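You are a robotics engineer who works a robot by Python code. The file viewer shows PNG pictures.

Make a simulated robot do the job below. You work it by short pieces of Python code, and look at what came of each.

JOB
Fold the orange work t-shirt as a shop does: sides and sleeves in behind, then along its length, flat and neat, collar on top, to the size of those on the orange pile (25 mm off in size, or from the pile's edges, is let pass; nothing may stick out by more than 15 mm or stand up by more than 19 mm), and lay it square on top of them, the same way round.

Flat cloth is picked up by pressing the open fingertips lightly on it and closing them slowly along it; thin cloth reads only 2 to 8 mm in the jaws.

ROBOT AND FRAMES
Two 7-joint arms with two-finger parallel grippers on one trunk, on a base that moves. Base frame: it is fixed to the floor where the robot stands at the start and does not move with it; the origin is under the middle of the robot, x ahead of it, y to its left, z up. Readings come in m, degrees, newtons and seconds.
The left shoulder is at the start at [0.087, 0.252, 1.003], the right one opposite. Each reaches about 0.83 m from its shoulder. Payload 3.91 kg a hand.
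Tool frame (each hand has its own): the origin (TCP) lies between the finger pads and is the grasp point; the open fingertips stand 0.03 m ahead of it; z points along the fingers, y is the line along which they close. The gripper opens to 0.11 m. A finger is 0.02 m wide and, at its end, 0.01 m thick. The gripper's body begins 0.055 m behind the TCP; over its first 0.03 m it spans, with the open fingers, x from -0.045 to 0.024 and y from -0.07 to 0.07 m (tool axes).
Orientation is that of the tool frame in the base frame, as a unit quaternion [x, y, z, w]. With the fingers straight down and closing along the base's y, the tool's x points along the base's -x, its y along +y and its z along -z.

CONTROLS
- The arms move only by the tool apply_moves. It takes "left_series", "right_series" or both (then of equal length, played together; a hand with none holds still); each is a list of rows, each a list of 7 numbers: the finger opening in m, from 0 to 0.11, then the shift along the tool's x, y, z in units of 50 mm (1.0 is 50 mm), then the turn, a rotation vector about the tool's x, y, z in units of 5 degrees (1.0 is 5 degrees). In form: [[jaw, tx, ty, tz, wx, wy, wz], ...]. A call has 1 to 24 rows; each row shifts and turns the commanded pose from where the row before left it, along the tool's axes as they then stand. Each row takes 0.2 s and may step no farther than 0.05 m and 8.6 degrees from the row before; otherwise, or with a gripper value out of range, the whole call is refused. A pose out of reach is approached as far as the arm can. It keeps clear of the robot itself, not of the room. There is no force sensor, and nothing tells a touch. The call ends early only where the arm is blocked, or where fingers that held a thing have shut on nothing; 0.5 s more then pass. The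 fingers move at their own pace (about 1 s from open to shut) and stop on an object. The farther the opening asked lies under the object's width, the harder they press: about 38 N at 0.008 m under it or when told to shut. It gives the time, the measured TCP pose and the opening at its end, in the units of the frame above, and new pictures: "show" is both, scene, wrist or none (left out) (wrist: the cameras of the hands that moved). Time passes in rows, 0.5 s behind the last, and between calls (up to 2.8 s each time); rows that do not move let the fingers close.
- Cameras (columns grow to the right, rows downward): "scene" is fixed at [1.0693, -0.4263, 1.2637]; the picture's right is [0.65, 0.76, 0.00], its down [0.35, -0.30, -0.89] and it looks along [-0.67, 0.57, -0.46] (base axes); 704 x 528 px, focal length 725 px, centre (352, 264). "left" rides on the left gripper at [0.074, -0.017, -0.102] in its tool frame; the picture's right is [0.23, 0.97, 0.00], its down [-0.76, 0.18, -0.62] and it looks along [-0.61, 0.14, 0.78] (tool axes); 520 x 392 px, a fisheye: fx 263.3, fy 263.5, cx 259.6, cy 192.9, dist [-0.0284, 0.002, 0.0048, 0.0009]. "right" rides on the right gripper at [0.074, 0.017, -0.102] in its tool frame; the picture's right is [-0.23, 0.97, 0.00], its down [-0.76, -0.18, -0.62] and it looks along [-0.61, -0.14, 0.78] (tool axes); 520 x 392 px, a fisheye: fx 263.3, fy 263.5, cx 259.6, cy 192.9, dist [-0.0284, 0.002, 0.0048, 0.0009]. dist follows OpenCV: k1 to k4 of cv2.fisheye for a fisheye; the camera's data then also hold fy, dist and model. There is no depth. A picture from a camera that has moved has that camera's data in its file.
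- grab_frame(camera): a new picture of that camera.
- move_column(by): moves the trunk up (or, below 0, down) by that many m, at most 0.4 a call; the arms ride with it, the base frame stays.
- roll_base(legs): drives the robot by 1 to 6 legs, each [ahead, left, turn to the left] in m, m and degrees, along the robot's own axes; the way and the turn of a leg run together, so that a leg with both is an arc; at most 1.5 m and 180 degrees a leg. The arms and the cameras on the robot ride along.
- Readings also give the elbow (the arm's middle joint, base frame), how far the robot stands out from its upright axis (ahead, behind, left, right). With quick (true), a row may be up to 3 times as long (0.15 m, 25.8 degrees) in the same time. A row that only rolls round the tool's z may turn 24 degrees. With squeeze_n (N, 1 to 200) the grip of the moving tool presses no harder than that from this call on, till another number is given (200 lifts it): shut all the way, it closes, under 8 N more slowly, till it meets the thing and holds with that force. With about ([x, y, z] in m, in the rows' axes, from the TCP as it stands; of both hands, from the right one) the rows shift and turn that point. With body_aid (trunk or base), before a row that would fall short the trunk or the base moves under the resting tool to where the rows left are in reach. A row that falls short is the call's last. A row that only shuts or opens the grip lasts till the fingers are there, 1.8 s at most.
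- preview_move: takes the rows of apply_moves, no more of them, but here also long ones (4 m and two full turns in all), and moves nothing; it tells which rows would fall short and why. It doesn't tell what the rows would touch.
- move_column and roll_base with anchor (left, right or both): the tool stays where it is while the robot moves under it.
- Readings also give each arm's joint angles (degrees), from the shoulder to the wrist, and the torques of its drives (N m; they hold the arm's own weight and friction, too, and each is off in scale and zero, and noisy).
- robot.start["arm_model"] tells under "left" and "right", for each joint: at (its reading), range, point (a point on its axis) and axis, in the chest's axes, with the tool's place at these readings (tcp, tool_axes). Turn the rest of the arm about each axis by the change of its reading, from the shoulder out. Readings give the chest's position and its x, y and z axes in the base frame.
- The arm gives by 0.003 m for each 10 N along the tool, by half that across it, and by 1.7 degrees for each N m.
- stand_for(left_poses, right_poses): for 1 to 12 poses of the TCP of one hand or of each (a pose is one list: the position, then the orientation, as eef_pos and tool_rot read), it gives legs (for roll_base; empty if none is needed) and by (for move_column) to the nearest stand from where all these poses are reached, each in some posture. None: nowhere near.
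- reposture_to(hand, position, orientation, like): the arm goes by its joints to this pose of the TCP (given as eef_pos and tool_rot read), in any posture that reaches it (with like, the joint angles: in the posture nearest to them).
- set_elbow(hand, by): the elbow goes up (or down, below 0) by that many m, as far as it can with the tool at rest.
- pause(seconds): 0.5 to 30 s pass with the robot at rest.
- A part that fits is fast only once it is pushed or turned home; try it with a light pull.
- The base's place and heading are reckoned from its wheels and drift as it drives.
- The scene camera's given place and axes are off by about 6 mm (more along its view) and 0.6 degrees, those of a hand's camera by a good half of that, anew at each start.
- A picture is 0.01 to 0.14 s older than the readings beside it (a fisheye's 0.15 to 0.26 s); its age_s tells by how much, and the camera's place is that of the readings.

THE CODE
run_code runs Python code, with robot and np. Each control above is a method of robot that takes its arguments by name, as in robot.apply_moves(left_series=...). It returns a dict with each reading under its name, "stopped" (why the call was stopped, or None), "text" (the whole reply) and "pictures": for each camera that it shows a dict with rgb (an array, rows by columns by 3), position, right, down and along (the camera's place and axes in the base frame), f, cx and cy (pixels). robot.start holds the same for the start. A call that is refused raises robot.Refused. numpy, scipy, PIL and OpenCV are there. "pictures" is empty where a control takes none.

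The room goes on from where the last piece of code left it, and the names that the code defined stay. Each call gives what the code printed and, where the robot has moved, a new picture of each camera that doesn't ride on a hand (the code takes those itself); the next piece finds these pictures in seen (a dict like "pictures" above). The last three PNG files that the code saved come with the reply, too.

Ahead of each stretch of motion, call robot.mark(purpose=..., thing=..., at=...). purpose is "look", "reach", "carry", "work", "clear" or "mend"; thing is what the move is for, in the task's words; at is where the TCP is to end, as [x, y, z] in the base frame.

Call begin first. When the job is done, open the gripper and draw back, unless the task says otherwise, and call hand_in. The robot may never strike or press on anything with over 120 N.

Request:
begin()

```text
The code runs in /workdir/runs/start0.
t: 0.0
left_eef_pos: [0.4527, 0.1564, 1.0447]
left_tool_rot: [0.0, 1.0, -0.003, 0.004]
left_opening: 0.1098
left_joint angles: [157.1, 37.0, -88.7, 104.0, -60.5, 102.4, -109.4]
left_joint torques: [13.79, -1.52, 7.08, -3.71, -0.09, 0.12, 0.01]
left_elbow: [0.329, 0.428, 1.1509]
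right_eef_pos: [0.3426, -0.1261, 1.0464]
right_tool_rot: [-0.002, 1.0, -0.003, -0.002]
right_opening: 0.1098
right_joint angles: [156.3, 35.8, -76.9, 120.8, -51.6, 102.1, -88.1]
right_joint torques: [11.92, -1.67, 5.23, -3.01, 0.01, 0.08, 0.16]
right_elbow: [0.3311, -0.423, 1.1552]
trunk travel left (down, up): [-0.262, 0.253]
robot x, y, heading: [0.0011, -0.0002, 0.0]
stands out: [0.5, 0.32, 0.49, 0.49]
chest position: [0.071, 0.0001, 1.0143]
chest axes: [[0.8132, 0.0, -0.582], [0.0, 1.0, 0.0], [0.582, 0.0, 0.8132]]
at 0 s; pictures: scene
```

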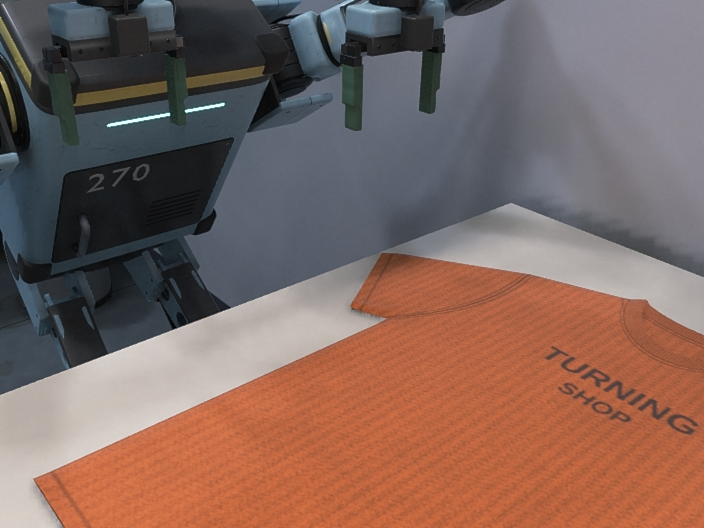

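```python
from PIL import Image
import cv2
print(robot.start.keys())
print(robot.start['text'] if 'text' in robot.start else '')
print(robot.start['arm_model'])
P={}
for c in ['scene','left','right']:
    r=robot.grab_frame(camera=c)
    p=r['pictures'][c]; P[c]=p
    print(c,{k:v for k,v in p.items() if k!='rgb'})
    Image.fromarray(p['rgb']).resize((p['rgb'].shape[1]*2,p['rgb'].shape[0]*2),Image.LANCZOS).save(f'{c}0.png')
```

```text
dict_keys(['stopped', 'text', 't', 'left_eef_pos', 'left_tool_rot', 'left_opening', 'left_joint angles', 'left_joint torques', 'left_elbow', 'right_eef_pos', 'right_tool_rot', 'right_opening', 'right_joint angles', 'right_joint torques', 'right_elbow', 'trunk travel left (down, up)', 'robot x, y, heading', 'stands out', 'chest position', 'chest axes', 'pictures', 'arm_model'])
t: 0.0
left_eef_pos: [0.4527, 0.1564, 1.0447]
left_tool_rot: [0.0, 1.0, -0.003, 0.004]
left_opening: 0.1098
left_joint angles: [157.1, 37.0, -88.7, 104.0, -60.5, 102.4, -109.4]
left_joint torques: [13.79, -1.52, 7.08, -3.71, -0.09, 0.12, 0.01]
left_elbow: [0.329, 0.428, 1.1509]
right_eef_pos: [0.3426, -0.1261, 1.0464]
right_tool_rot: [-0.002, 1.0, -0.003, -0.002]
right_opening: 0.1098
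right_joint angles: [156.3, 35.8, -76.9, 120.8, -51.6, 102.1, -88.1]
right_joint torques: [11.92, -1.67, 5.23, -3.01, 0.01, 0.08, 0.16]
right_elbow: [0.3311, -0.423, 1.1552]
trunk travel left (down, up): [-0.262, 0.253]
robot x, y, heading: [0.0011, -0.0002, 0.0]
stands out: [0.5, 0.32, 0.49, 0.49]
chest position: [0.071, 0.0001, 1.0143]
chest axes: [[0.8132, 0.0, -0.582], [0.0, 1.0, 0.0], [0.582, 0.0, 0.8132]]
{'left': {'at': [157.09, 37.02, -88.67, 104.0, -60.53, 102.41, -109.36], 'range': [[-66.0, 170.0], [-23.0, 147.0], [-147.0, 147.0], [2.0, 144.0], [-164.0, 164.0], [-115.0, 115.0], [-172.0, 172.0]], 'point': [[0.02, 0.182, 0.0], [0.02, 0.252, 0.0], [0.051, 0.3121, 0.0734], [0.1298, 0.4284, 0.2616], [0.1534, 0.3497, 0.3234], [0.1808, 0.1575, 0.4005], [0.2132, 0.1572, 0.356]], 'axis': [[0.0, -1.0, 0.0], [-0.9211, 0.0, 0.3894], [-0.3109, -0.6021, -0.7354], [0.9263, -0.0186, -0.3763], [-0.1314, 0.9201, -0.3689], [0.7632, 0.3314, 0.5548], [-0.5897, 0.006, 0.8076]], 'slides': [False, False, False, False, False, False, False], 'tcp': [0.2929, 0.1564, 0.247], 'tool_axes': [[-0.8076, 0.0, -0.5897], [0.0035, 1.0, -0.0048], [0.5897, -0.006, -0.8076]]}, 'right': {'at': [156.35, 35.76, -76.94, 120.77, -51.58, 102.05, -88.08], 'range': [[-66.0, 170.0], [-23.0, 147.0], [-147.0, 147.0], [2.0, 144.0], [-164.0, 164.0], [-115.0, 115.0], [-172.0, 172.0]], 'point': [[0.02, -0.182, 0.0], [0.02, -0.252, 0.0], [0.0525, -0.3103, 0.0742], [0.129, -0.4228, 0.2657], [0.1232, -0.3295, 0.3086], [0.0922, -0.1252, 0.339], [0.124, -0.1254, 0.2942]], 'axis': [[0.0, -1.0, 0.0], [0.916, 0.0, -0.4012], [0.3256, -0.5843, 0.7433], [-0.9453, -0.1833, 0.2699], [-0.1481, 0.9782, 0.1457], [-0.8152, -0.0373, -0.578], [0.5786, -0.0044, -0.8156]], 'slides': [False, False, False, False, False, False, False], 'tcp':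 [0.2021, -0.126, 0.1841], 'tool_axes': [[-0.8156, -0.0039, -0.5786], [-0.0006, 1.0, -0.0059], [0.5786, -0.0044, -0.8156]]}}
scene {'position': array([ 1.0693, -0.4263,  1.2637]), 'right': array([0.6475, 0.7621, 0.    ]), 'down': array([ 0.3539, -0.3007, -0.8856]), 'along': array([-0.6749,  0.5734, -0.4644]), 'f': 725.3, 'cx': 352.0, 'cy': 264.0, 'age_s': 0.05}
left {'position': array([0.3782, 0.1394, 1.1453]), 'right': array([-0.2277,  0.9737, -0.0079]), 'down': array([0.7554, 0.1818, 0.6295]), 'along': array([ 0.6144,  0.1374, -0.7769]), 'f': 263.3, 'cx': 259.6, 'cy': 192.9, 'fy': 263.5, 'dist': array([-0.0284,  0.002 ,  0.0048,  0.0009]), 'model': 'fisheye', 'age_s': 0.188}
right {'position': array([ 0.2701, -0.1092,  1.1475]), 'right': array([ 0.2227,  0.9749, -0.0049]), 'down': array([ 0.7649, -0.1716,  0.6209]), 'along': array([ 0.6044, -0.1421, -0.7839]), 'f': 263.3, 'cx': 259.6, 'cy': 192.9, 'fy': 263.5, 'dist': array([-0.0284,  0.002 ,  0.0048,  0.0009]), 'model': 'fisheye', 'age_s': 0.22}
at 0 s; pictures: scene0.png, left0.png, right0.png
```

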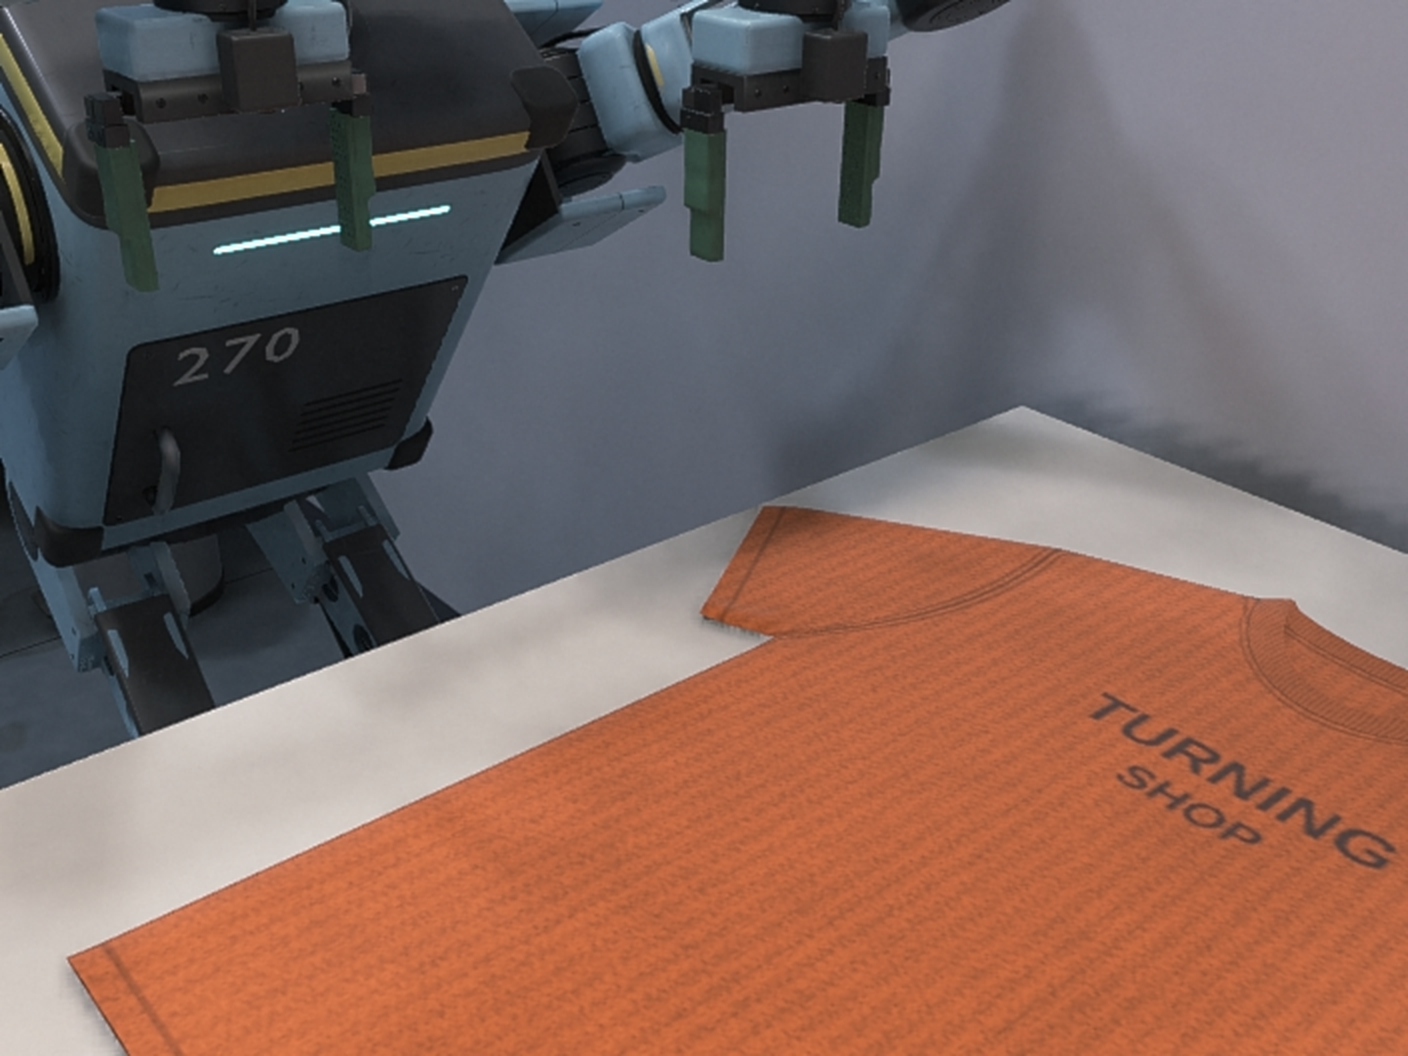

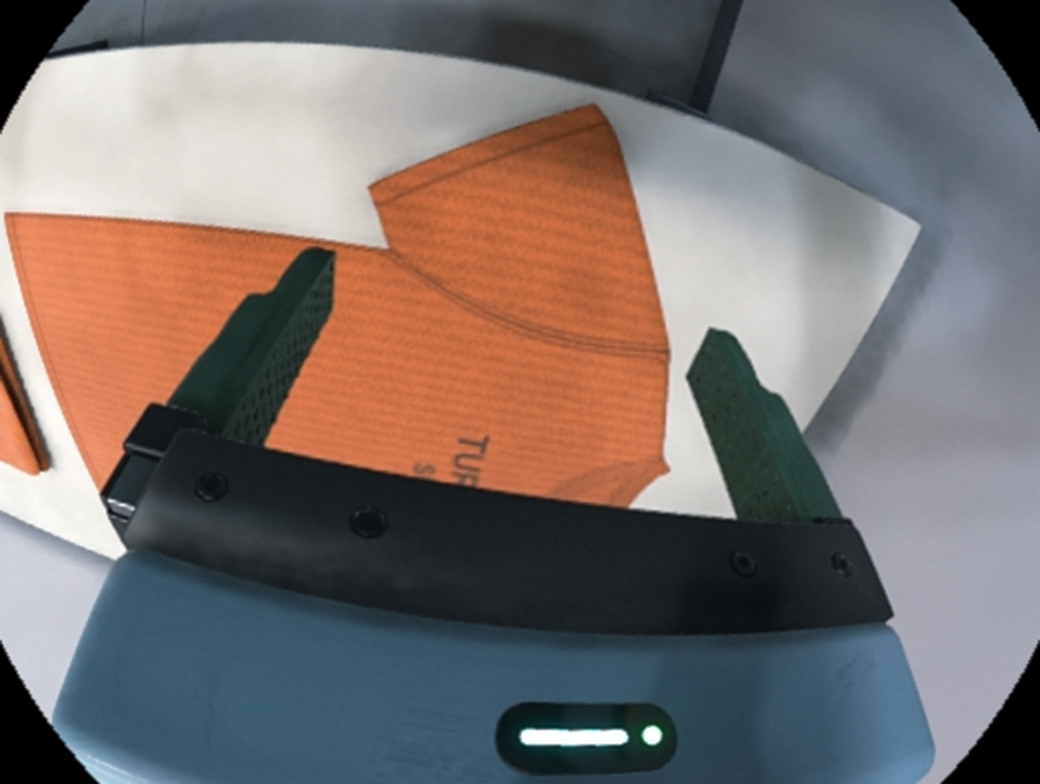

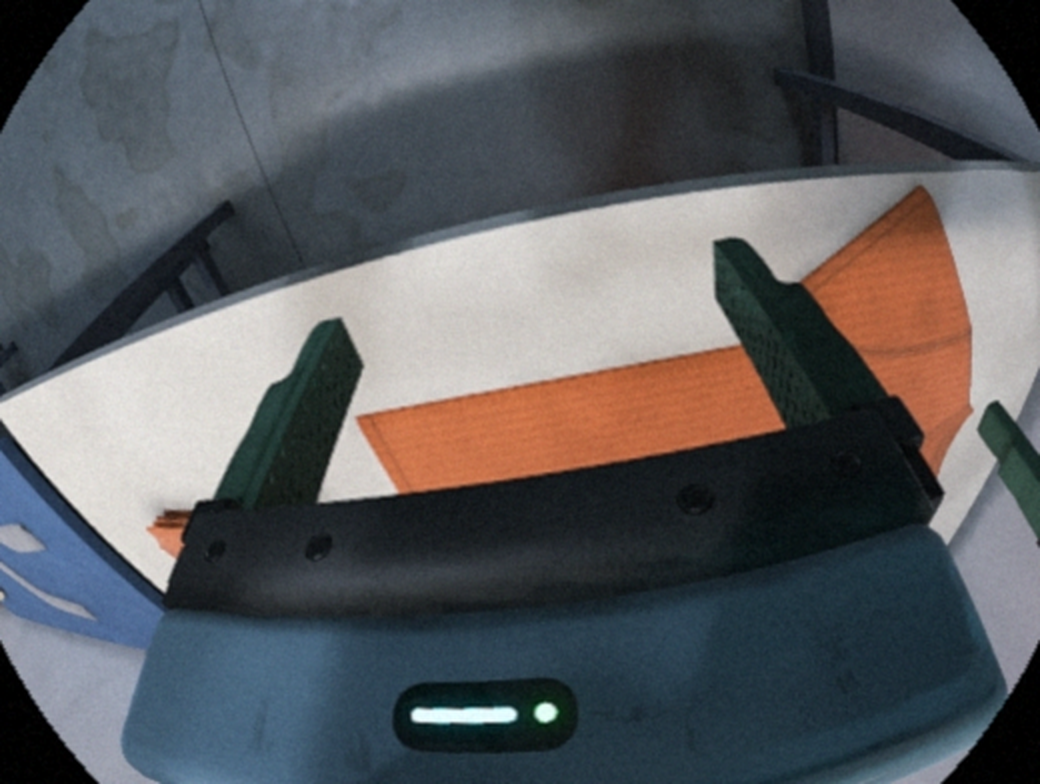

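```python
from scipy.spatial.transform import Rotation as Rot
def ray(p,u,v):
    x=(u-p['cx'])/p['f']; y=(v-p['cy'])/p.get('fy',p['f'])
    if 'dist' in p:
        td=np.hypot(x,y); k=p['dist']; t=td
        for i in range(20):
            t=td/(1+k[0]*t**2+k[1]*t**4+k[2]*t**6+k[3]*t**8)
        s=np.sin(t)/max(td,1e-9); d=np.array([x*s,y*s,np.cos(t)])
    else: d=np.array([x,y,1.])
    w=d[0]*p['right']+d[1]*p['down']+d[2]*p['along']
    return w/np.linalg.norm(w)
def proj(p,X):
    X=np.asarray(X,float)-p['position']
    a=X@p['right'];b=X@p['down'];c=X@p['along']
    if 'dist' in p:
        r=np.hypot(a,b); t=np.arctan2(r,c); k=p['dist']
        td=t*(1+k[0]*t**2+k[1]*t**4+k[2]*t**6+k[3]*t**8)
        u=p['cx']+p['f']*td*a/np.maximum(r,1e-9); v=p['cy']+p['fy']*td*b/np.maximum(r,1e-9)
        bad=t>1.25
    else:
        u=p['cx']+p['f']*a/c; v=p['cy']+p['f']*b/c; bad=c<=0
    return np.where(bad,-1e4,u),np.where(bad,-1e4,v)
def onz(p,u,v,z):
    d=ray(p,u,v); return p['position']+d*(z-p['position'][2])/d[2]
def tri(obs):
    A=np.zeros((3,3));b=np.zeros(3)
    for p,u,v in obs:
        d=ray(p,u,v);M=np.eye(3)-np.outer(d,d);A+=M;b+=M@p['position']
    X=np.linalg.solve(A,b)
    res=[np.linalg.norm(np.cross(ray(p,u,v),X-p['position'])) for p,u,v in obs]
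    return X.round(4),np.round(res,4)
S,L,R=P['scene'],P['left'],P['right']
print(tri([(S,34,479),(L,3,106.5),(R,178.5,208)]))
print(tri([(S,383,253),(L,298,52),(R,460,93)]))
print(tri([(S,351,307),(L,184,93.5)]))
print(tri([(S,387,318),(L,194,124)]))
print(tri([(S,511,203),(L,460,112.5)]))
print(tri([(S,647,300),(L,334,235),(R,486,205)]))
print(tri([(S,530,274.5),(L,334,177),(R,485.5,165)]))
```

```text
(array([ 0.5413, -0.3284,  0.8097]), array([0.0058, 0.0079, 0.0091]))
(array([0.409 , 0.1931, 0.8049]), array([0.0021, 0.005 , 0.0042]))
(array([0.498 , 0.0599, 0.8119]), array([0.0018, 0.0018]))
(array([0.5419, 0.0787, 0.8099]), array([0.0021, 0.0021]))
(array([0.4008, 0.4859, 0.8013]), array([0.0021, 0.0021]))
(array([0.7098, 0.3683, 0.7998]), array([0.0013, 0.0093, 0.0083]))
(array([0.5766, 0.3073, 0.8029]), array([0.0027, 0.0097, 0.0077]))
at 0 s; pictures: none, as the robot has not moved
```

```python
def top(p,z=0.805,x0=0.3,x1=1.3,y0=-1.1,y1=0.6,res=0.00125,grid=True):
    # picture: up=+x, left=+y
    xs=np.arange(x1,x0,-res); ys=np.arange(y1,y0,-res)
    X,Y=np.meshgrid(xs,ys,indexing='ij')
    u,v=proj(p,np.stack([X,Y,np.full_like(X,z)],-1))
    im=cv2.remap(p['rgb'],u.astype(np.float32),v.astype(np.float32),cv2.INTER_CUBIC)
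    if grid: im=addgrid(im,x0,x1,y0,y1,res)
    return im
def addgrid(im,x0,x1,y0,y1,res,step=0.1):
    ov=im.copy()
    for x in np.arange(np.ceil(x0/step-1e-6)*step,x1+1e-6,step):
        r=int(round((x1-x)/res)); cv2.line(ov,(0,r),(im.shape[1],r),(0,255,255),1)
    for y in np.arange(np.ceil(y0/step-1e-6)*step,y1+1e-6,step):
        c=int(round((y1-y)/res)); cv2.line(ov,(c,0),(c,im.shape[0]),(0,255,255),1)
    im=cv2.addWeighted(im,0.7,ov,0.3,0)
    for x in np.arange(np.ceil(x0/step-1e-6)*step,x1+1e-6,step):
        r=int(round((x1-x)/res)); cv2.putText(im,f'{x:.2f}',(2,r-2),0,0.42,(0,255,0),1)
    for y in np.arange(np.ceil(y0/step-1e-6)*step,y1+1e-6,step):
        c=int(round((y1-y)/res)); cv2.putText(im,f'{y:.2f}',(c+2,12),0,0.42,(0,255,0),1)
    return im
def save(im,n): Image.fromarray(im).save(n)
save(top(S),'a.png');save(top(L),'b.png');save(top(R),'c.png')
```

```text
at 0 s; pictures: a.png, b.png, c.png
```

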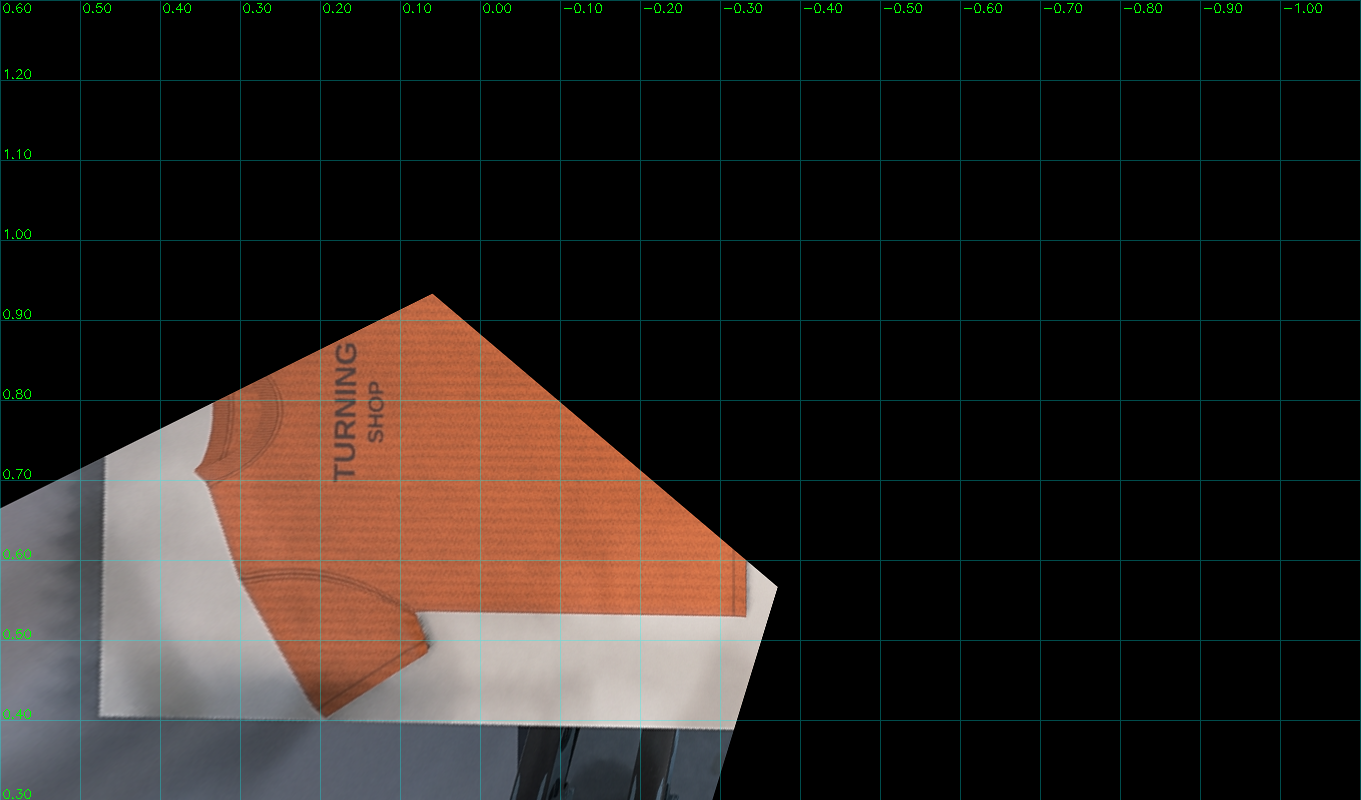

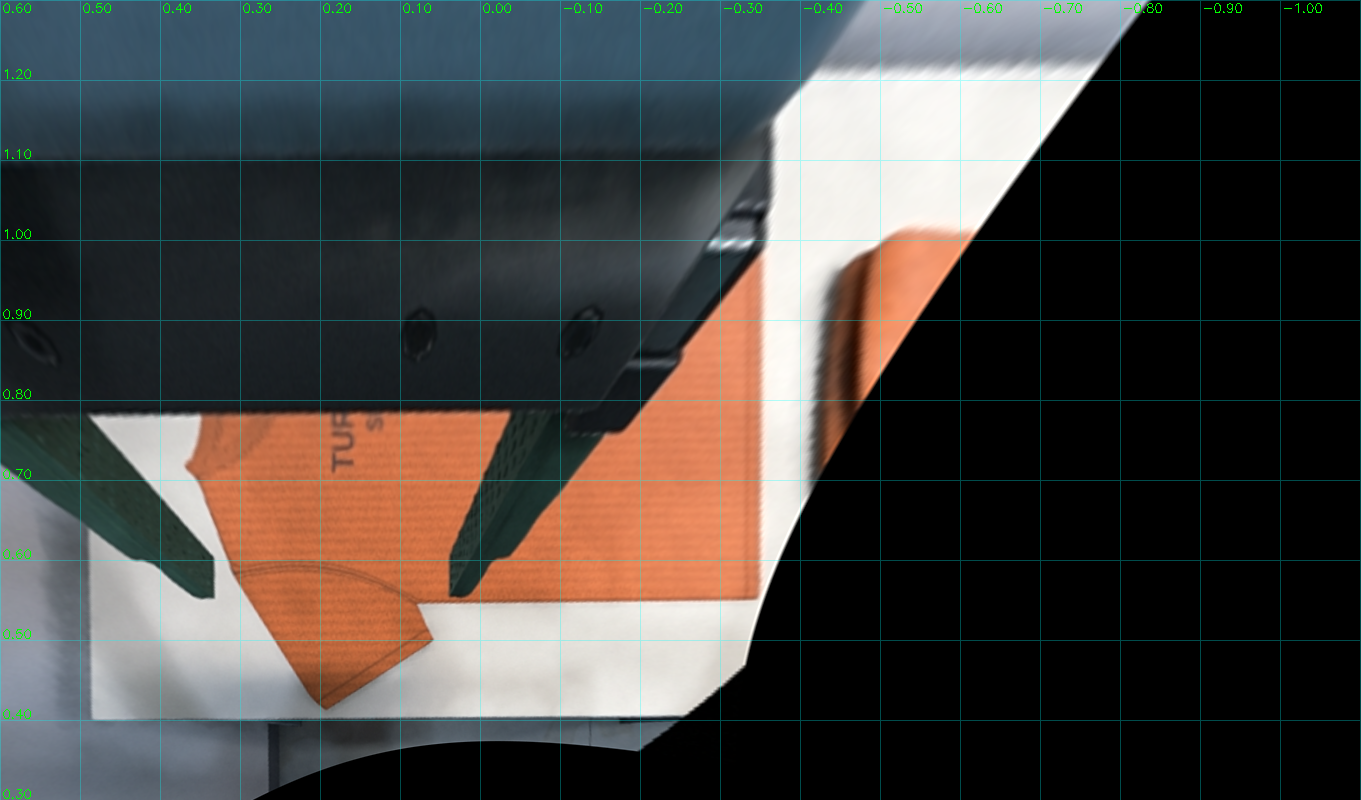

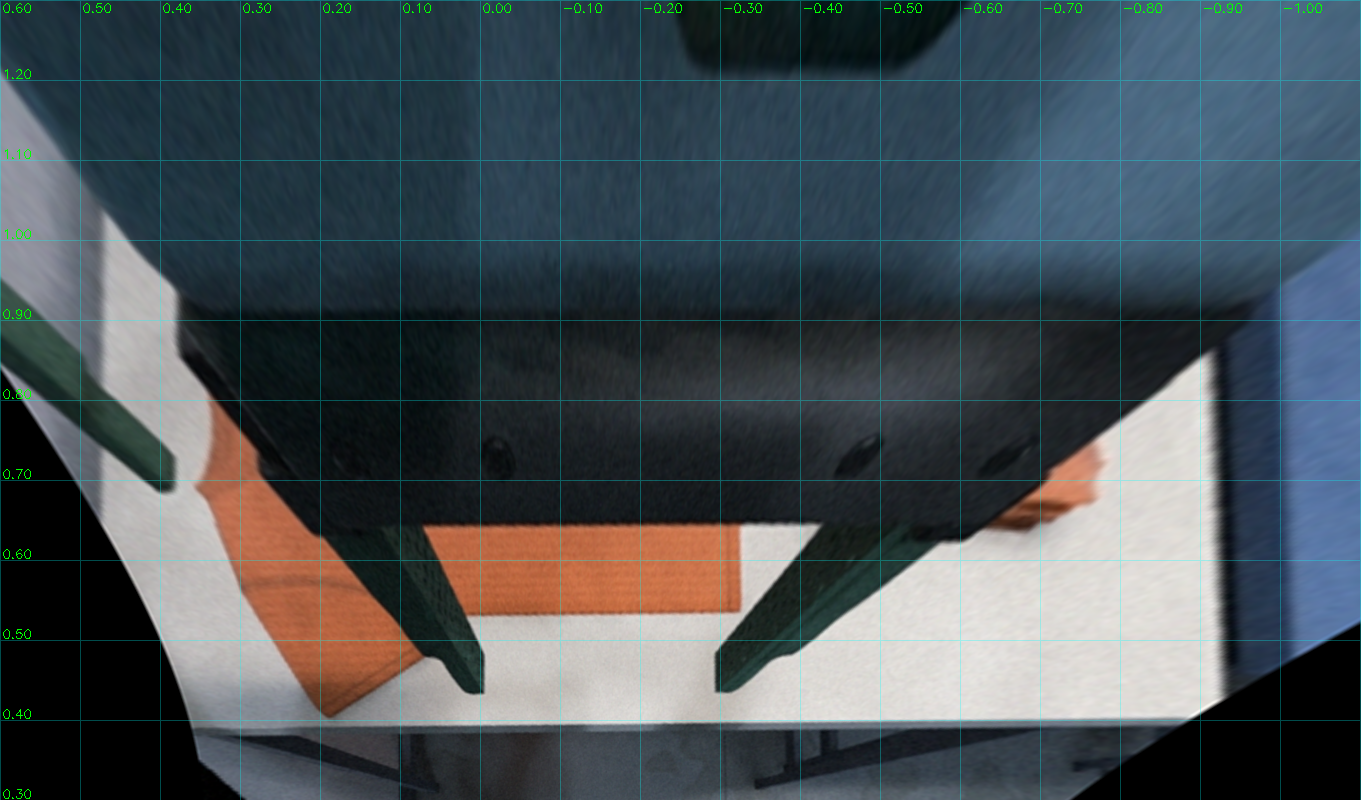

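```python
from scipy.spatial.transform import Slerp
R0=Rot.from_quat([0,1,0,0])
def ori(yaw=0,tilt=0,roll=0):
    # yaw about base z (applied first about the vertical), tilt: fingers toward +x, roll: fingers toward +y
    return Rot.from_euler('x',roll,degrees=True)*Rot.from_euler('y',-tilt,degrees=True)*Rot.from_euler('z',yaw,degrees=True)*R0
ST=dict(robot.start)
def upd(r):
    for k,v in r.items():
        if k not in('pictures',): ST[k]=v
    return r
def pose(h): return np.array(ST[h+'_eef_pos'],float),Rot.from_quat(ST[h+'_tool_rot'])
def rows_from(p0,r0,poses):
    out=[]
    for p,r,j in poses:
        t=r0.inv().apply(np.asarray(p)-p0)/0.05
        w=np.degrees((r0.inv()*r).as_rotvec())/5
        out.append([float(j),*map(float,t),*map(float,w)]); p0=np.asarray(p,float);r0=r
    return out
def seg(a,b,n,ease=False):
    (p0,r0,j0),(p1,r1,j1)=a,b
    out=[]
    for i in range(1,n+1):
        s=i/n
        if ease: s=0.5*s+0.5*(3*s*s-2*s**3)
        out.append((np.asarray(p0)*(1-s)+np.asarray(p1)*s, r0*Rot.from_rotvec((r0.inv()*r1).as_rotvec()*s), j0+(j1-j0)*s))
    return out
def nsteps(a,b,v=0.045,w=8):
    return max(1,int(np.ceil(max(np.linalg.norm(np.asarray(a[0])-b[0])/v,np.degrees((a[1].inv()*b[1]).magnitude())/w))))
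JAW={'left':0.11,'right':0.11}
def cur(h): return (*pose(h),JAW[h])
def prev(**k):
    a={h+'_series':rows_from(*pose(h),v) for h,v in k.items()}
    r=robot.preview_move(**a); print(r['text']); return r
print(robot.preview_move.__doc__)
r=prev(left=[([0.58,0.10,1.25],ori(0,15),0.11)],right=[([0.60,-0.50,1.20],ori(0,15),0.11)])
print(r.keys())
for x in [0.8,0.9,1.0,1.1,1.15]:
    q=list(ori(0,0).as_quat()); q2=list(ori(0,40).as_quat())
    print(x,robot.stand_for(left_poses=[[x,0.2,0.835]+q])['text'], robot.stand_for(left_poses=[[x,0.2,0.835]+q2])['text'])
```

```text
None
right hand would fall short: row 1 (row 1: joint 6, 7 at its end (1 is at the shoulder); short by 0.058 m and 2.0 degrees; the last pose is in reach with the trunk moved by 0.15 m; with body_aid the robot looks for a place from which the rows are in reach)
dict_keys(['stopped', 'text', 'right hand would fall short', 'pictures'])
0.8 legs: [[0.225, 0.0, 0.0]]
by: 0.0 legs: [[0.075, 0.0, 0.0]]
by: 0.0
0.9 legs: [[0.3, -0.075, 0.0]]
by: 0.0 legs: [[0.225, 0.0, 0.0]]
by: 0.0
1.0 legs: [[0.225, 0.075, 0.0], [0.0, 0.0, -60.0]]
by: 0.1 legs: [[0.3, 0.0, 0.0]]
by: 0.0
1.1 legs: None
by: None legs: [[0.225, 0.075, 0.0], [0.0, 0.0, -60.0]]
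by: 0.1
1.15 legs: None
by: None legs: [[0.225, 0.075, 0.0], [0.0, 0.0, -60.0]]
by: 0.1
at 0 s; pictures: scene
```

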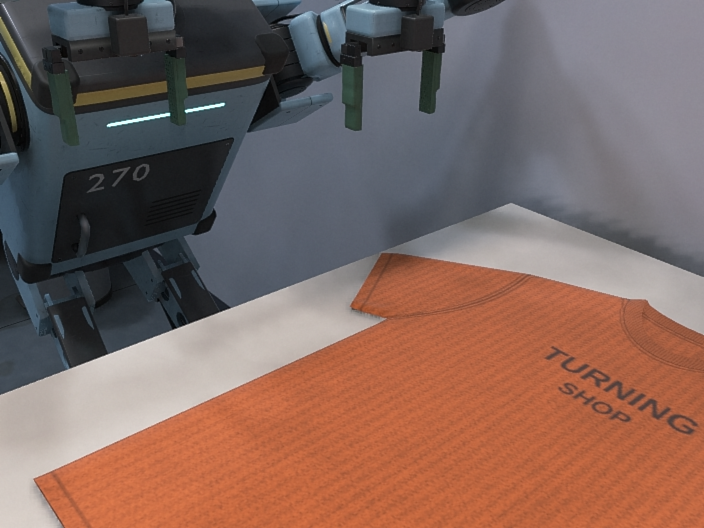

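```python
AM=robot.start['arm_model']
def chest(st=None):
    st=st or ST
    return np.array(st['chest position']),np.array(st['chest axes']).T
def fk(h,q,ch=None,full=False):
    m=AM[h]; Rm=np.eye(3); t=np.zeros(3); pts=[];axs=[]
    for i in range(7):
        a=np.array(m['axis'][i]);a=a/np.linalg.norm(a);p=np.array(m['point'][i])
        pts.append(Rm@p+t);axs.append(Rm@a)
        Ri=Rot.from_rotvec(a*np.radians(q[i]-m['at'][i])).as_matrix()
        t=Rm@(p-Ri@p)+t; Rm=Rm@Ri
    tcp=Rm@np.array(m['tcp'])+t; T=Rm@np.array(m['tool_axes']).T
    cp,cR=ch if ch is not None else chest()
    if full: return cp+cR@tcp,cR@T,[cp+cR@p for p in pts],[cR@a for a in axs]
    return cp+cR@tcp,cR@T
for h in['left','right']:
    p,T,pts,axs=fk(h,ST[h+'_joint angles'],full=True);print(p,T.round(3));print(np.round(pts,3))
prev(right=[([0.56,-0.45,1.15],ori(0,28),0.11)])
prev(right=[([0.60,-0.50,1.15],ori(0,25),0.11)])
prev(left=[([0.58,0.10,1.2],ori(0,25),0.11)])
```

```text
[0.45285793 0.15638488 1.04458923] [[-1.     0.001  0.009]
 [ 0.001  1.    -0.006]
 [-0.009 -0.006 -1.   ]]
[[0.087 0.182 1.003]
 [0.087 0.252 1.003]
 [0.155 0.312 1.044]
 [0.329 0.428 1.152]
 [0.384 0.35  1.188]
 [0.451 0.157 1.235]
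 [0.452 0.157 1.18 ]]
[ 0.34251515 -0.12620937  1.04628205] [[-1.    -0.004 -0.004]
 [-0.004  1.    -0.005]
 [ 0.004 -0.005 -1.   ]]
[[ 0.087 -0.182  1.003]
 [ 0.087 -0.252  1.003]
 [ 0.157 -0.31   1.044]
 [ 0.331 -0.423  1.155]
 [ 0.351 -0.33   1.193]
 [ 0.343 -0.125  1.236]
 [ 0.343 -0.126  1.181]]
every row is in reach
right hand would fall short: row 1 (row 1: joint 7 at its end (1 is at the shoulder); short by 0.011 m and 1.0 degrees; another posture of the arm reaches the last pose; with body_aid the robot looks for a place from which the rows are in reach)
every row is in reach
at 0 s; pictures: scene
```

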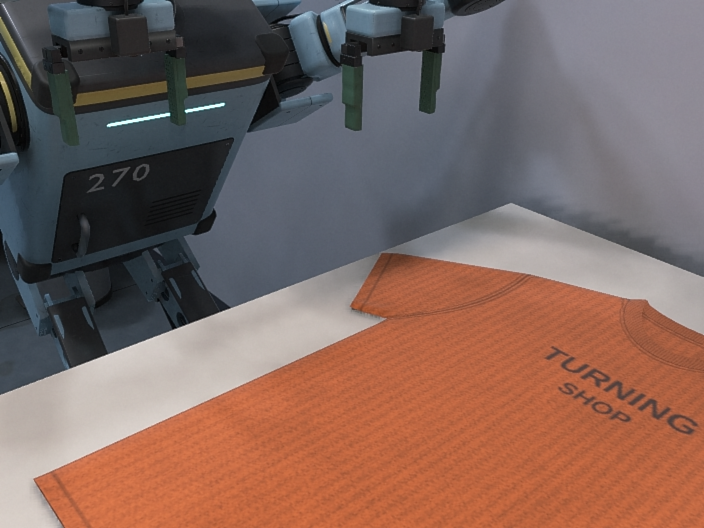

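```python
LOG=[]
def play(show=None,**k):
    extra={x:k.pop(x) for x in list(k) if x not in('left','right')}
    hs=list(k); n=len(k[hs[0]]); assert all(len(k[h])==n for h in hs)
    i=0; r=None
    nch=int(np.ceil(n/24)); size=int(np.ceil(n/nch))
    while i<n:
        a={h+'_series':rows_from(*pose(h),k[h][i:i+size]) for h in hs}
        last=i+size>=n
        if show and last: a['show']=show
        r=upd(robot.apply_moves(**a,**extra))
        for h in hs: JAW[h]=k[h][min(i+size,n)-1][2]
        if r['stopped']: print('STOPPED',r['stopped']); break
        i+=size
    for h in hs:
        p,q=pose(h); print(h,'at',p,'err mm',((p-k[h][-1][0])*1000).round(1),'rot err',round(np.degrees((q.inv()*k[h][-1][1]).magnitude()),1),'open',ST[h+'_opening'],'q',ST[h+'_joint angles'])
    print('t',ST['t'],'chest',ST['chest position'])
    return r
def goto(v=0.04,w=7,show=None,**k):
    extra={x:k.pop(x) for x in list(k) if x not in('left','right')}
    n=max(nsteps(cur(h),k[h],v/1.25,w/1.25) for h in k)
    return play(show=show,**{h:seg(cur(h),k[h],n,True) for h in k},**extra)
def big(p,n,s=2): Image.fromarray(p['rgb']).resize((p['rgb'].shape[1]*s,p['rgb'].shape[0]*s),Image.LANCZOS).save(n)
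def grab(c): return robot.grab_frame(camera=c)['pictures'][c]
robot.mark(purpose='look',thing='orange pile and the whole t-shirt',at=[0.56,-0.45,1.15])
r=goto(left=([0.58,0.10,1.2],ori(0,25),0.11),right=([0.56,-0.45,1.15],ori(0,28),0.11))
L1,R1=grab('left'),grab('right')
big(L1,'a.png');big(R1,'b.png')
```

```text
left at [0.5794 0.1002 1.2   ] err mm [-0.6  0.2  0. ] rot err 0.3 open 0.1098 q [166.4, 15.6, -87.9, 64.7, -79.0, 101.9, -129.5]
right at [ 0.5597 -0.4507  1.1495] err mm [-0.3 -0.7 -0.5] rot err 0.3 open 0.1098 q [154.2, 58.5, -73.4, 78.2, -93.0, 106.8, -160.8]
t 3.1 chest [0.0709, 0.0001, 1.0144]
at 3 s; pictures: scene, a.png, b.png
```

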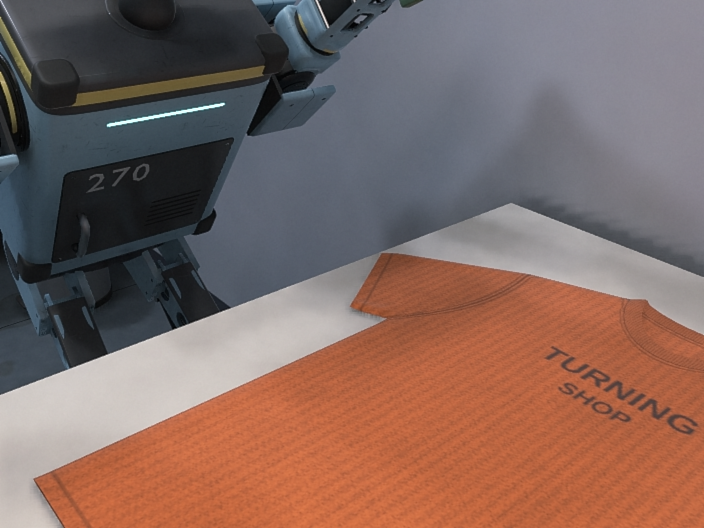

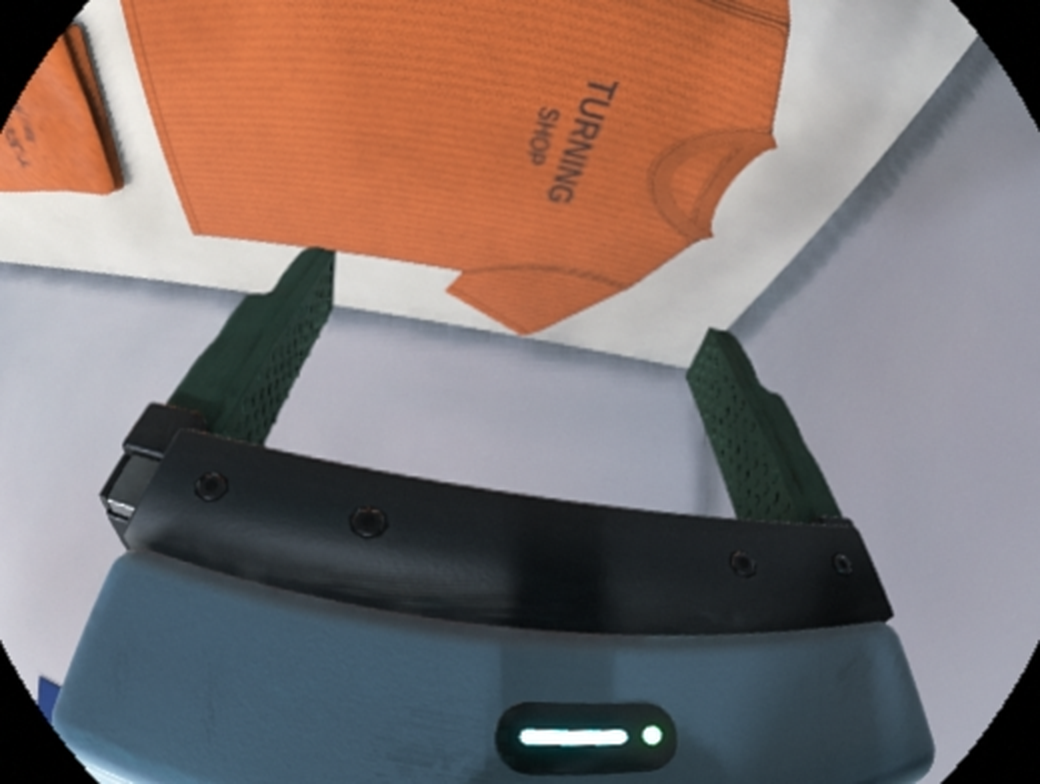

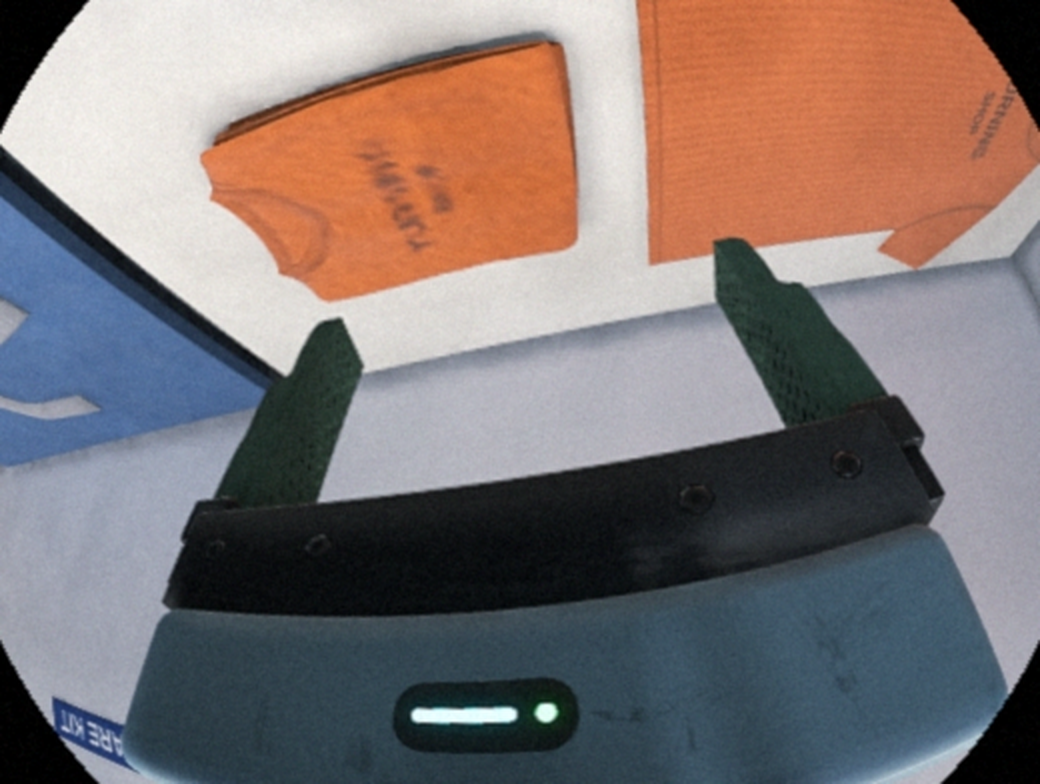

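```python
save(top(L1),'a.png');save(top(R1),'b.png')
print(tri([(L1,97,117),(R1,325,132.5)]))
print(tri([(L1,222.5,145.5),(R1,439,125)]))
print(tri([(L1,263,167.5),(R1,459,134.5)]))
print('pile',tri([(L1,56,96),(R1,286,124)]))
print('pile',tri([(L1,33,16),(R1,274,22)]))
print('pile',tri([(R,74,264),(R1,100.5,78)]))
im=R1['rgb'][0:170,80:310]; save(cv2.resize(im,None,fx=6,fy=6,interpolation=cv2.INTER_CUBIC),'c.png')
```

```text
(array([ 1.0297, -0.3288,  0.8152]), array([0.0104, 0.0104]))
(array([1.0788, 0.0614, 0.8126]), array([0.0102, 0.0102]))
(array([1.1597, 0.1976, 0.8097]), array([0.0095, 0.0095]))
pile (array([ 0.9217, -0.4279,  0.8439]), array([0.0072, 0.0072]))
pile (array([ 0.6686, -0.4129,  0.8309]), array([0.0085, 0.0085]))
pile (array([ 0.6613, -0.7415,  0.8154]), array([0.0005, 0.0005]))
at 3 s; pictures: a.png, b.png, c.png
```

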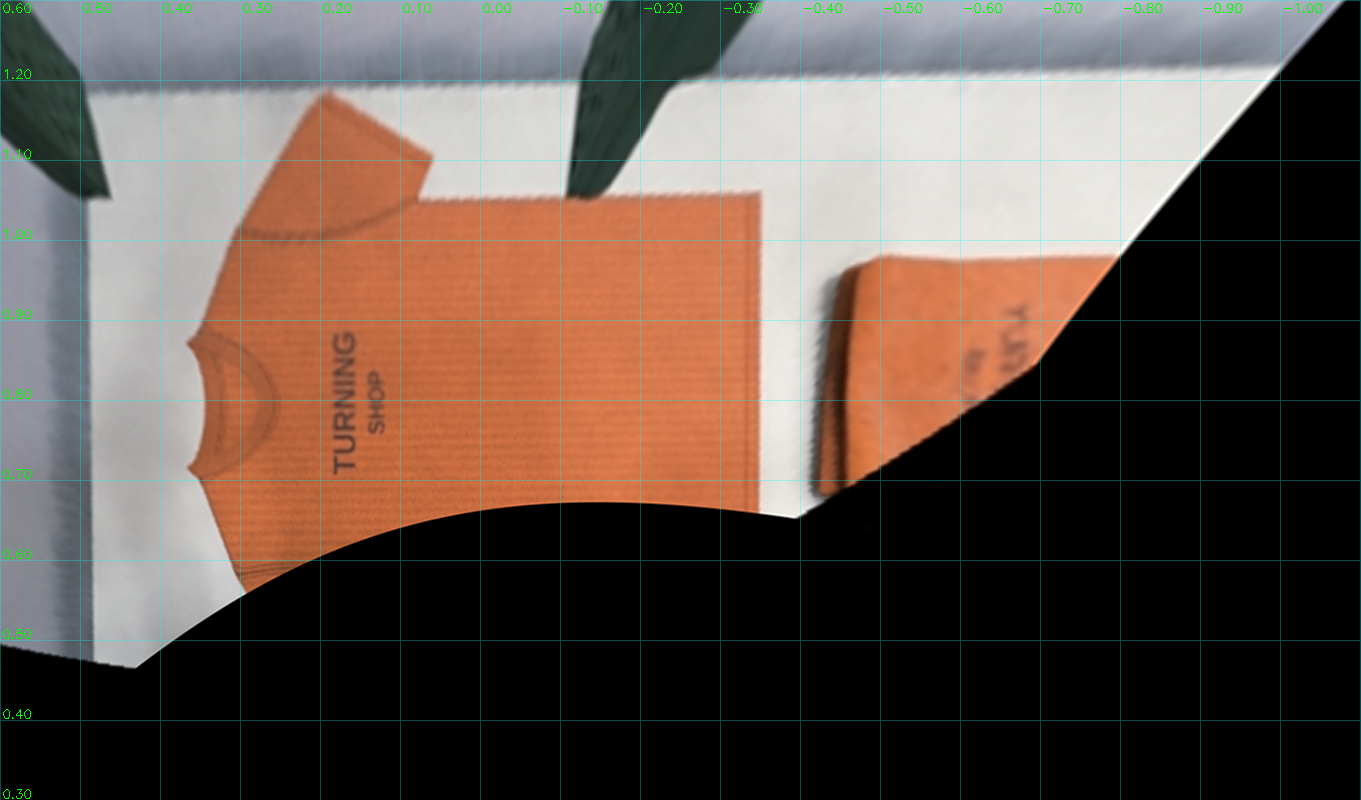

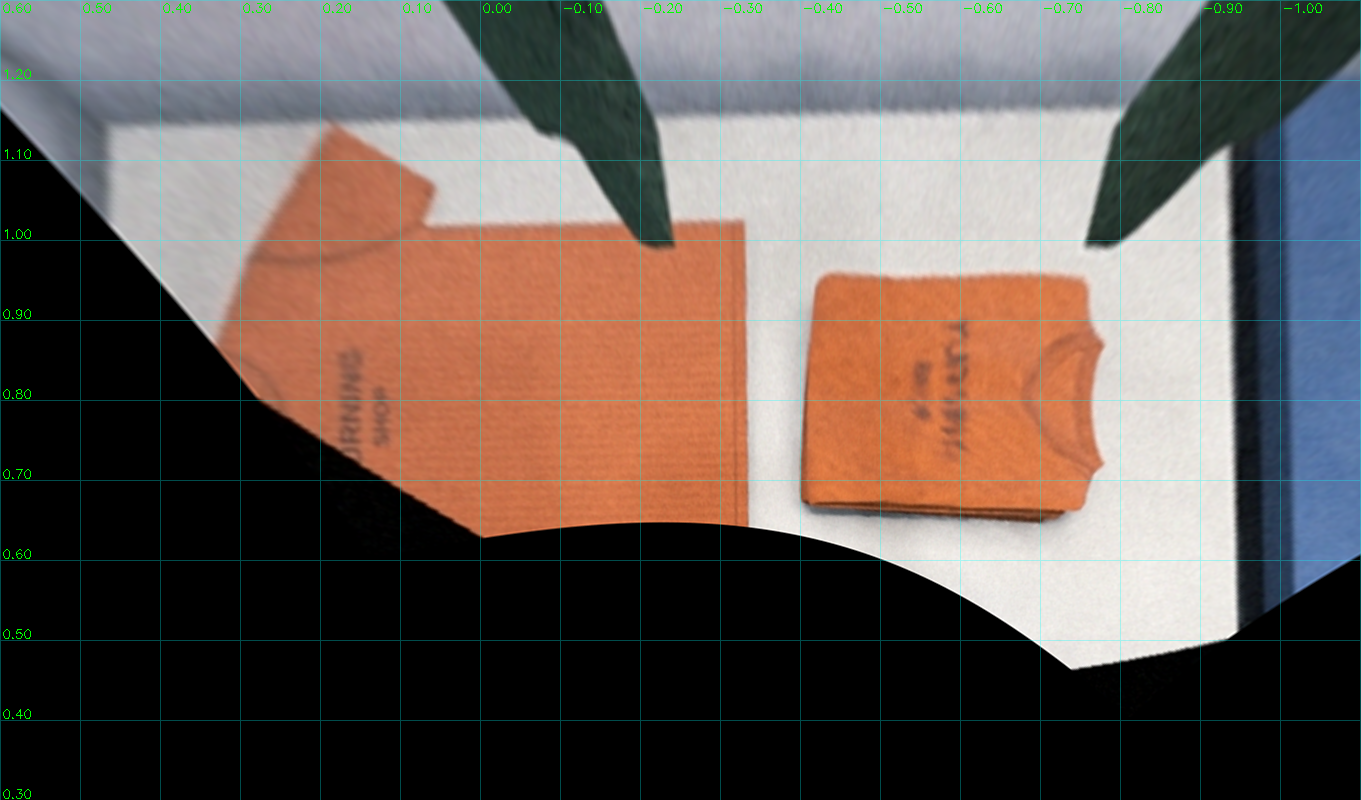

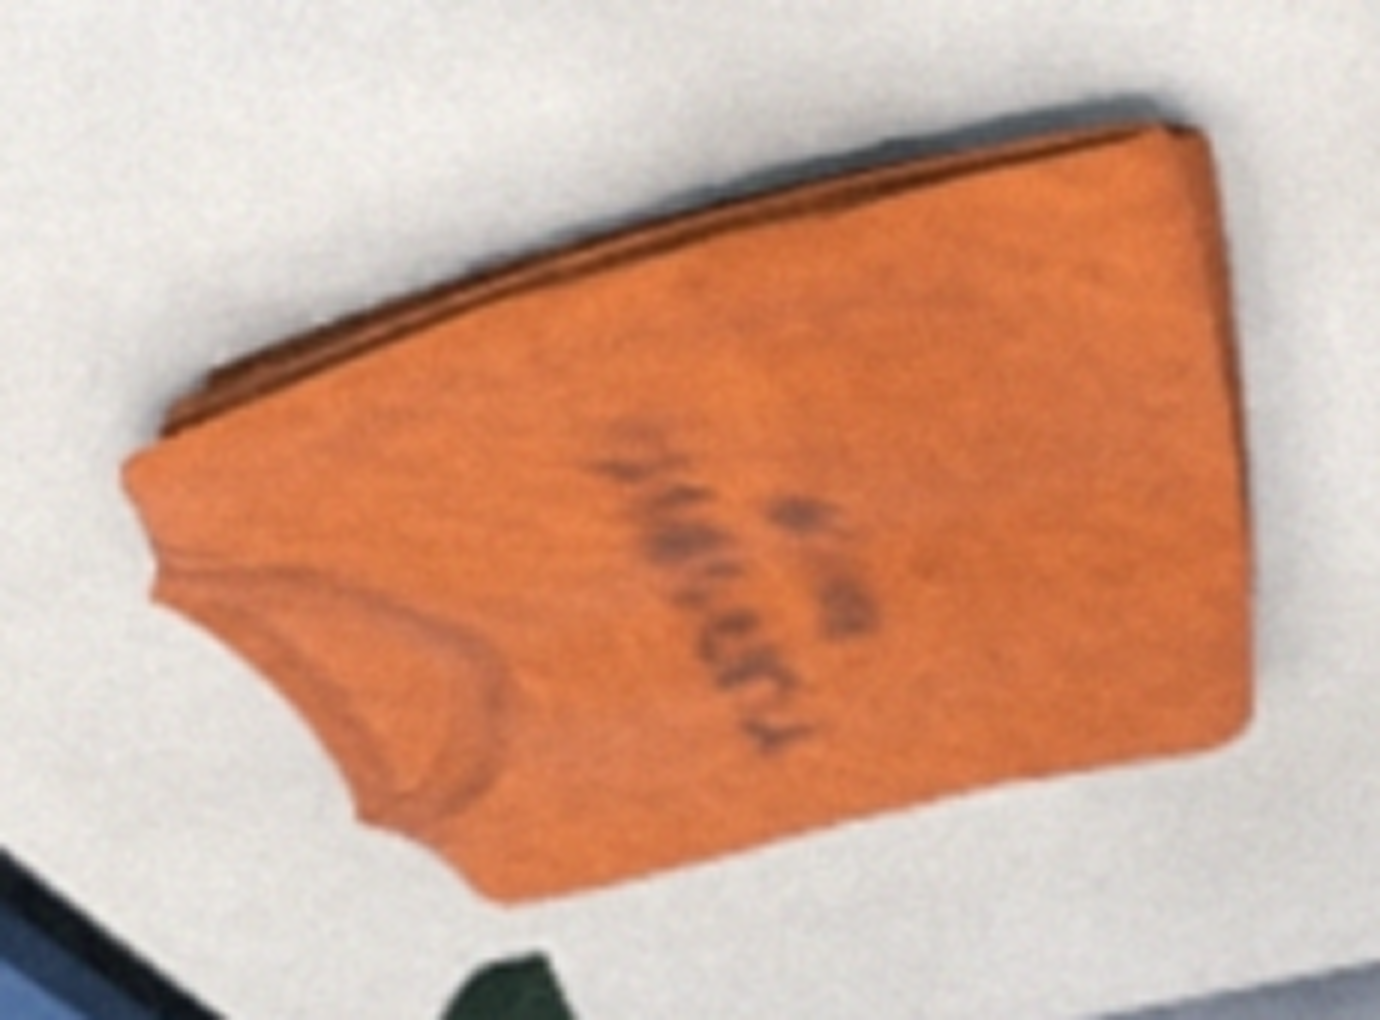

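```python
print(ST['stands out'],ST['left_elbow'],ST['right_elbow'])
# floor/wall line
for p,uv in [(L,(360,10)),(L,(350,45)),(L,(370,5)),(L,(355,50)),(R,(402,10)),(R,(415,10)),(R,(405,70)),(R,(418,70))]:
    print(uv,onz(p,*uv,0).round(3),onz(p,*uv,0.08).round(3))
print('scene cam in L1',proj(L1,S['position']),'R1',proj(R1,S['position']))
# chest points by symmetry about y=0
def sym(a,b):
    d1=ray(S,*a);d2=ray(S,*b)*[1,-1,1];p1=S['position'];p2=p1*[1,-1,1]
    t=np.linalg.lstsq(np.c_[d1,-d2],p2-p1,rcond=None)[0];return (p1+d1*t[0]).round(3),(p2+d2*t[1]).round(3)
print('light bar',sym((108,125),(224,104)))
print('gold strip',sym((77,98),(262,70)))
print('panel top',sym((65,175),(233,138)))
print('panel bottom',sym((53,262),(204,217)))
print('bumpers',sym((40,283),(206,232)))
def sf(l=None,r=None):
    a={}
    if l:a['left_poses']=[list(map(float,p))+list(map(float,q.as_quat())) for p,q in l]
    if r:a['right_poses']=[list(map(float,p))+list(map(float,q.as_quat())) for p,q in r]
    return robot.stand_for(**a)['text'].replace('\n',' ')
for yl,yr in [(90,-90),(-90,90)]:
    print(yl,yr,sf([([0.65,0.31,0.835],ori(yl))],[([0.65,-0.32,0.835],ori(yr))]))
    print(yl,yr,sf([([0.92,0.31,0.835],ori(yl))],[([0.92,-0.32,0.835],ori(yr))]))
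for y in [0.31,0.25,0,-0.32,-0.73]:
    print(y,'L far',sf([([0.90,y,0.835],ori(0))],[([0.67,y,0.835],ori(0))]),'| R far',sf([([0.67,y,0.835],ori(0))],[([0.90,y,0.835],ori(0))]))
    print(y,'near strip L far',sf([([0.72,y,0.835],ori(0))],[([0.49,y,0.835],ori(0))]),'| R far',sf([([0.49,y,0.835],ori(0))],[([0.72,y,0.835],ori(0))]))
```

```text
[0.6, 0.32, 0.38, 0.59] [0.3349, 0.313, 1.2178] [0.2571, -0.521, 1.105]
(360, 10) [ 0.219  0.528 -0.   ] [0.23  0.501 0.08 ]
(350, 45) [0.392 0.535 0.   ] [0.391 0.507 0.08 ]
(370, 5) [0.177 0.564 0.   ] [0.191 0.534 0.08 ]
(355, 50) [0.406 0.564 0.   ] [0.404 0.534 0.08 ]
(402, 10) [ 0.287  0.528 -0.   ] [0.286 0.483 0.08 ]
(415, 10) [0.284 0.6   0.   ] [0.283 0.55  0.08 ]
(405, 70) [0.583 0.519 0.   ] [0.561 0.475 0.08 ]
(418, 70) [0.586 0.596 0.   ] [0.564 0.547 0.08 ]
scene cam in L1 (array(22.12115675), array(256.76413204)) R1 (array(319.42533107), array(320.22839333))
light bar (array([ 0.192, -0.084,  0.995]), array([ 0.193, -0.084,  0.992]))
gold strip (array([ 0.225, -0.128,  1.043]), array([ 0.226, -0.128,  1.038]))
panel top (array([ 0.133, -0.13 ,  0.922]), array([ 0.134, -0.13 ,  0.919]))
panel bottom (array([ 0.007, -0.133,  0.743]), array([ 0.007, -0.133,  0.743]))
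bumpers (array([-0.025, -0.151,  0.699]), array([-0.024, -0.151,  0.697]))
90 -90 legs: [[0.075, 0.0, 0.0]] by: 0.0
90 -90 legs: [[0.3, 0.0, 0.0]] by: 0.0
-90 90 legs: [[0.075, 0.0, 0.0]] by: 0.0
-90 90 legs: [[0.3, 0.0, 0.0]] by: 0.0
0.31 L far legs: [[0.3, 0.15, 0.0]] by: 0.0 | R far legs: [[0.225, 0.15, 0.0], [0.0, 0.0, 30.0]] by: 0.0
0.31 near strip L far legs: [[0.15, 0.15, 0.0]] by: 0.0 | R far legs: [[0.225, 0.15, 0.0], [0.0, 0.0, 15.0]] by: 0.0
0.25 L far legs: [[0.3, 0.15, 0.0]] by: 0.0 | R far legs: [[0.225, 0.15, 0.0], [0.0, 0.0, 30.0]] by: 0.0
0.25 near strip L far legs: [[0.15, 0.15, 0.0]] by: 0.0 | R far legs: [[0.15, 0.225, 0.0], [0.0, 0.0, 15.0]] by: 0.0
0 L far legs: [[0.3, -0.15, 0.0]] by: 0.0 | R far legs: [[0.3, 0.15, 0.0]] by: 0.0
0 near strip L far legs: [[0.15, -0.075, 0.0]] by: 0.0 | R far legs: [[0.15, 0.075, 0.0]] by: 0.0
-0.32 L far legs: [[0.375, -0.375, 0.0]] by: 0.1 | R far legs: [[0.375, -0.3, 0.0]] by: 0.1
-0.32 near strip L far legs: [[0.225, -0.3, 0.0]] by: 0.0 | R far legs: [[0.15, -0.15, 0.0]] by: 0.1
-0.73 L far legs: [[0.225, -0.6, 0.0], [0.0, 0.0, -30.0]] by: 0.0 | R far legs: [[0.375, -0.6, 0.0]] by: 0.1
-0.73 near strip L far legs: [[0.225, -0.675, 0.0]] by: 0.0 | R far legs: [[0.15, -0.6, 0.0]] by: 0.0
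at 3 s; pictures: scene
```

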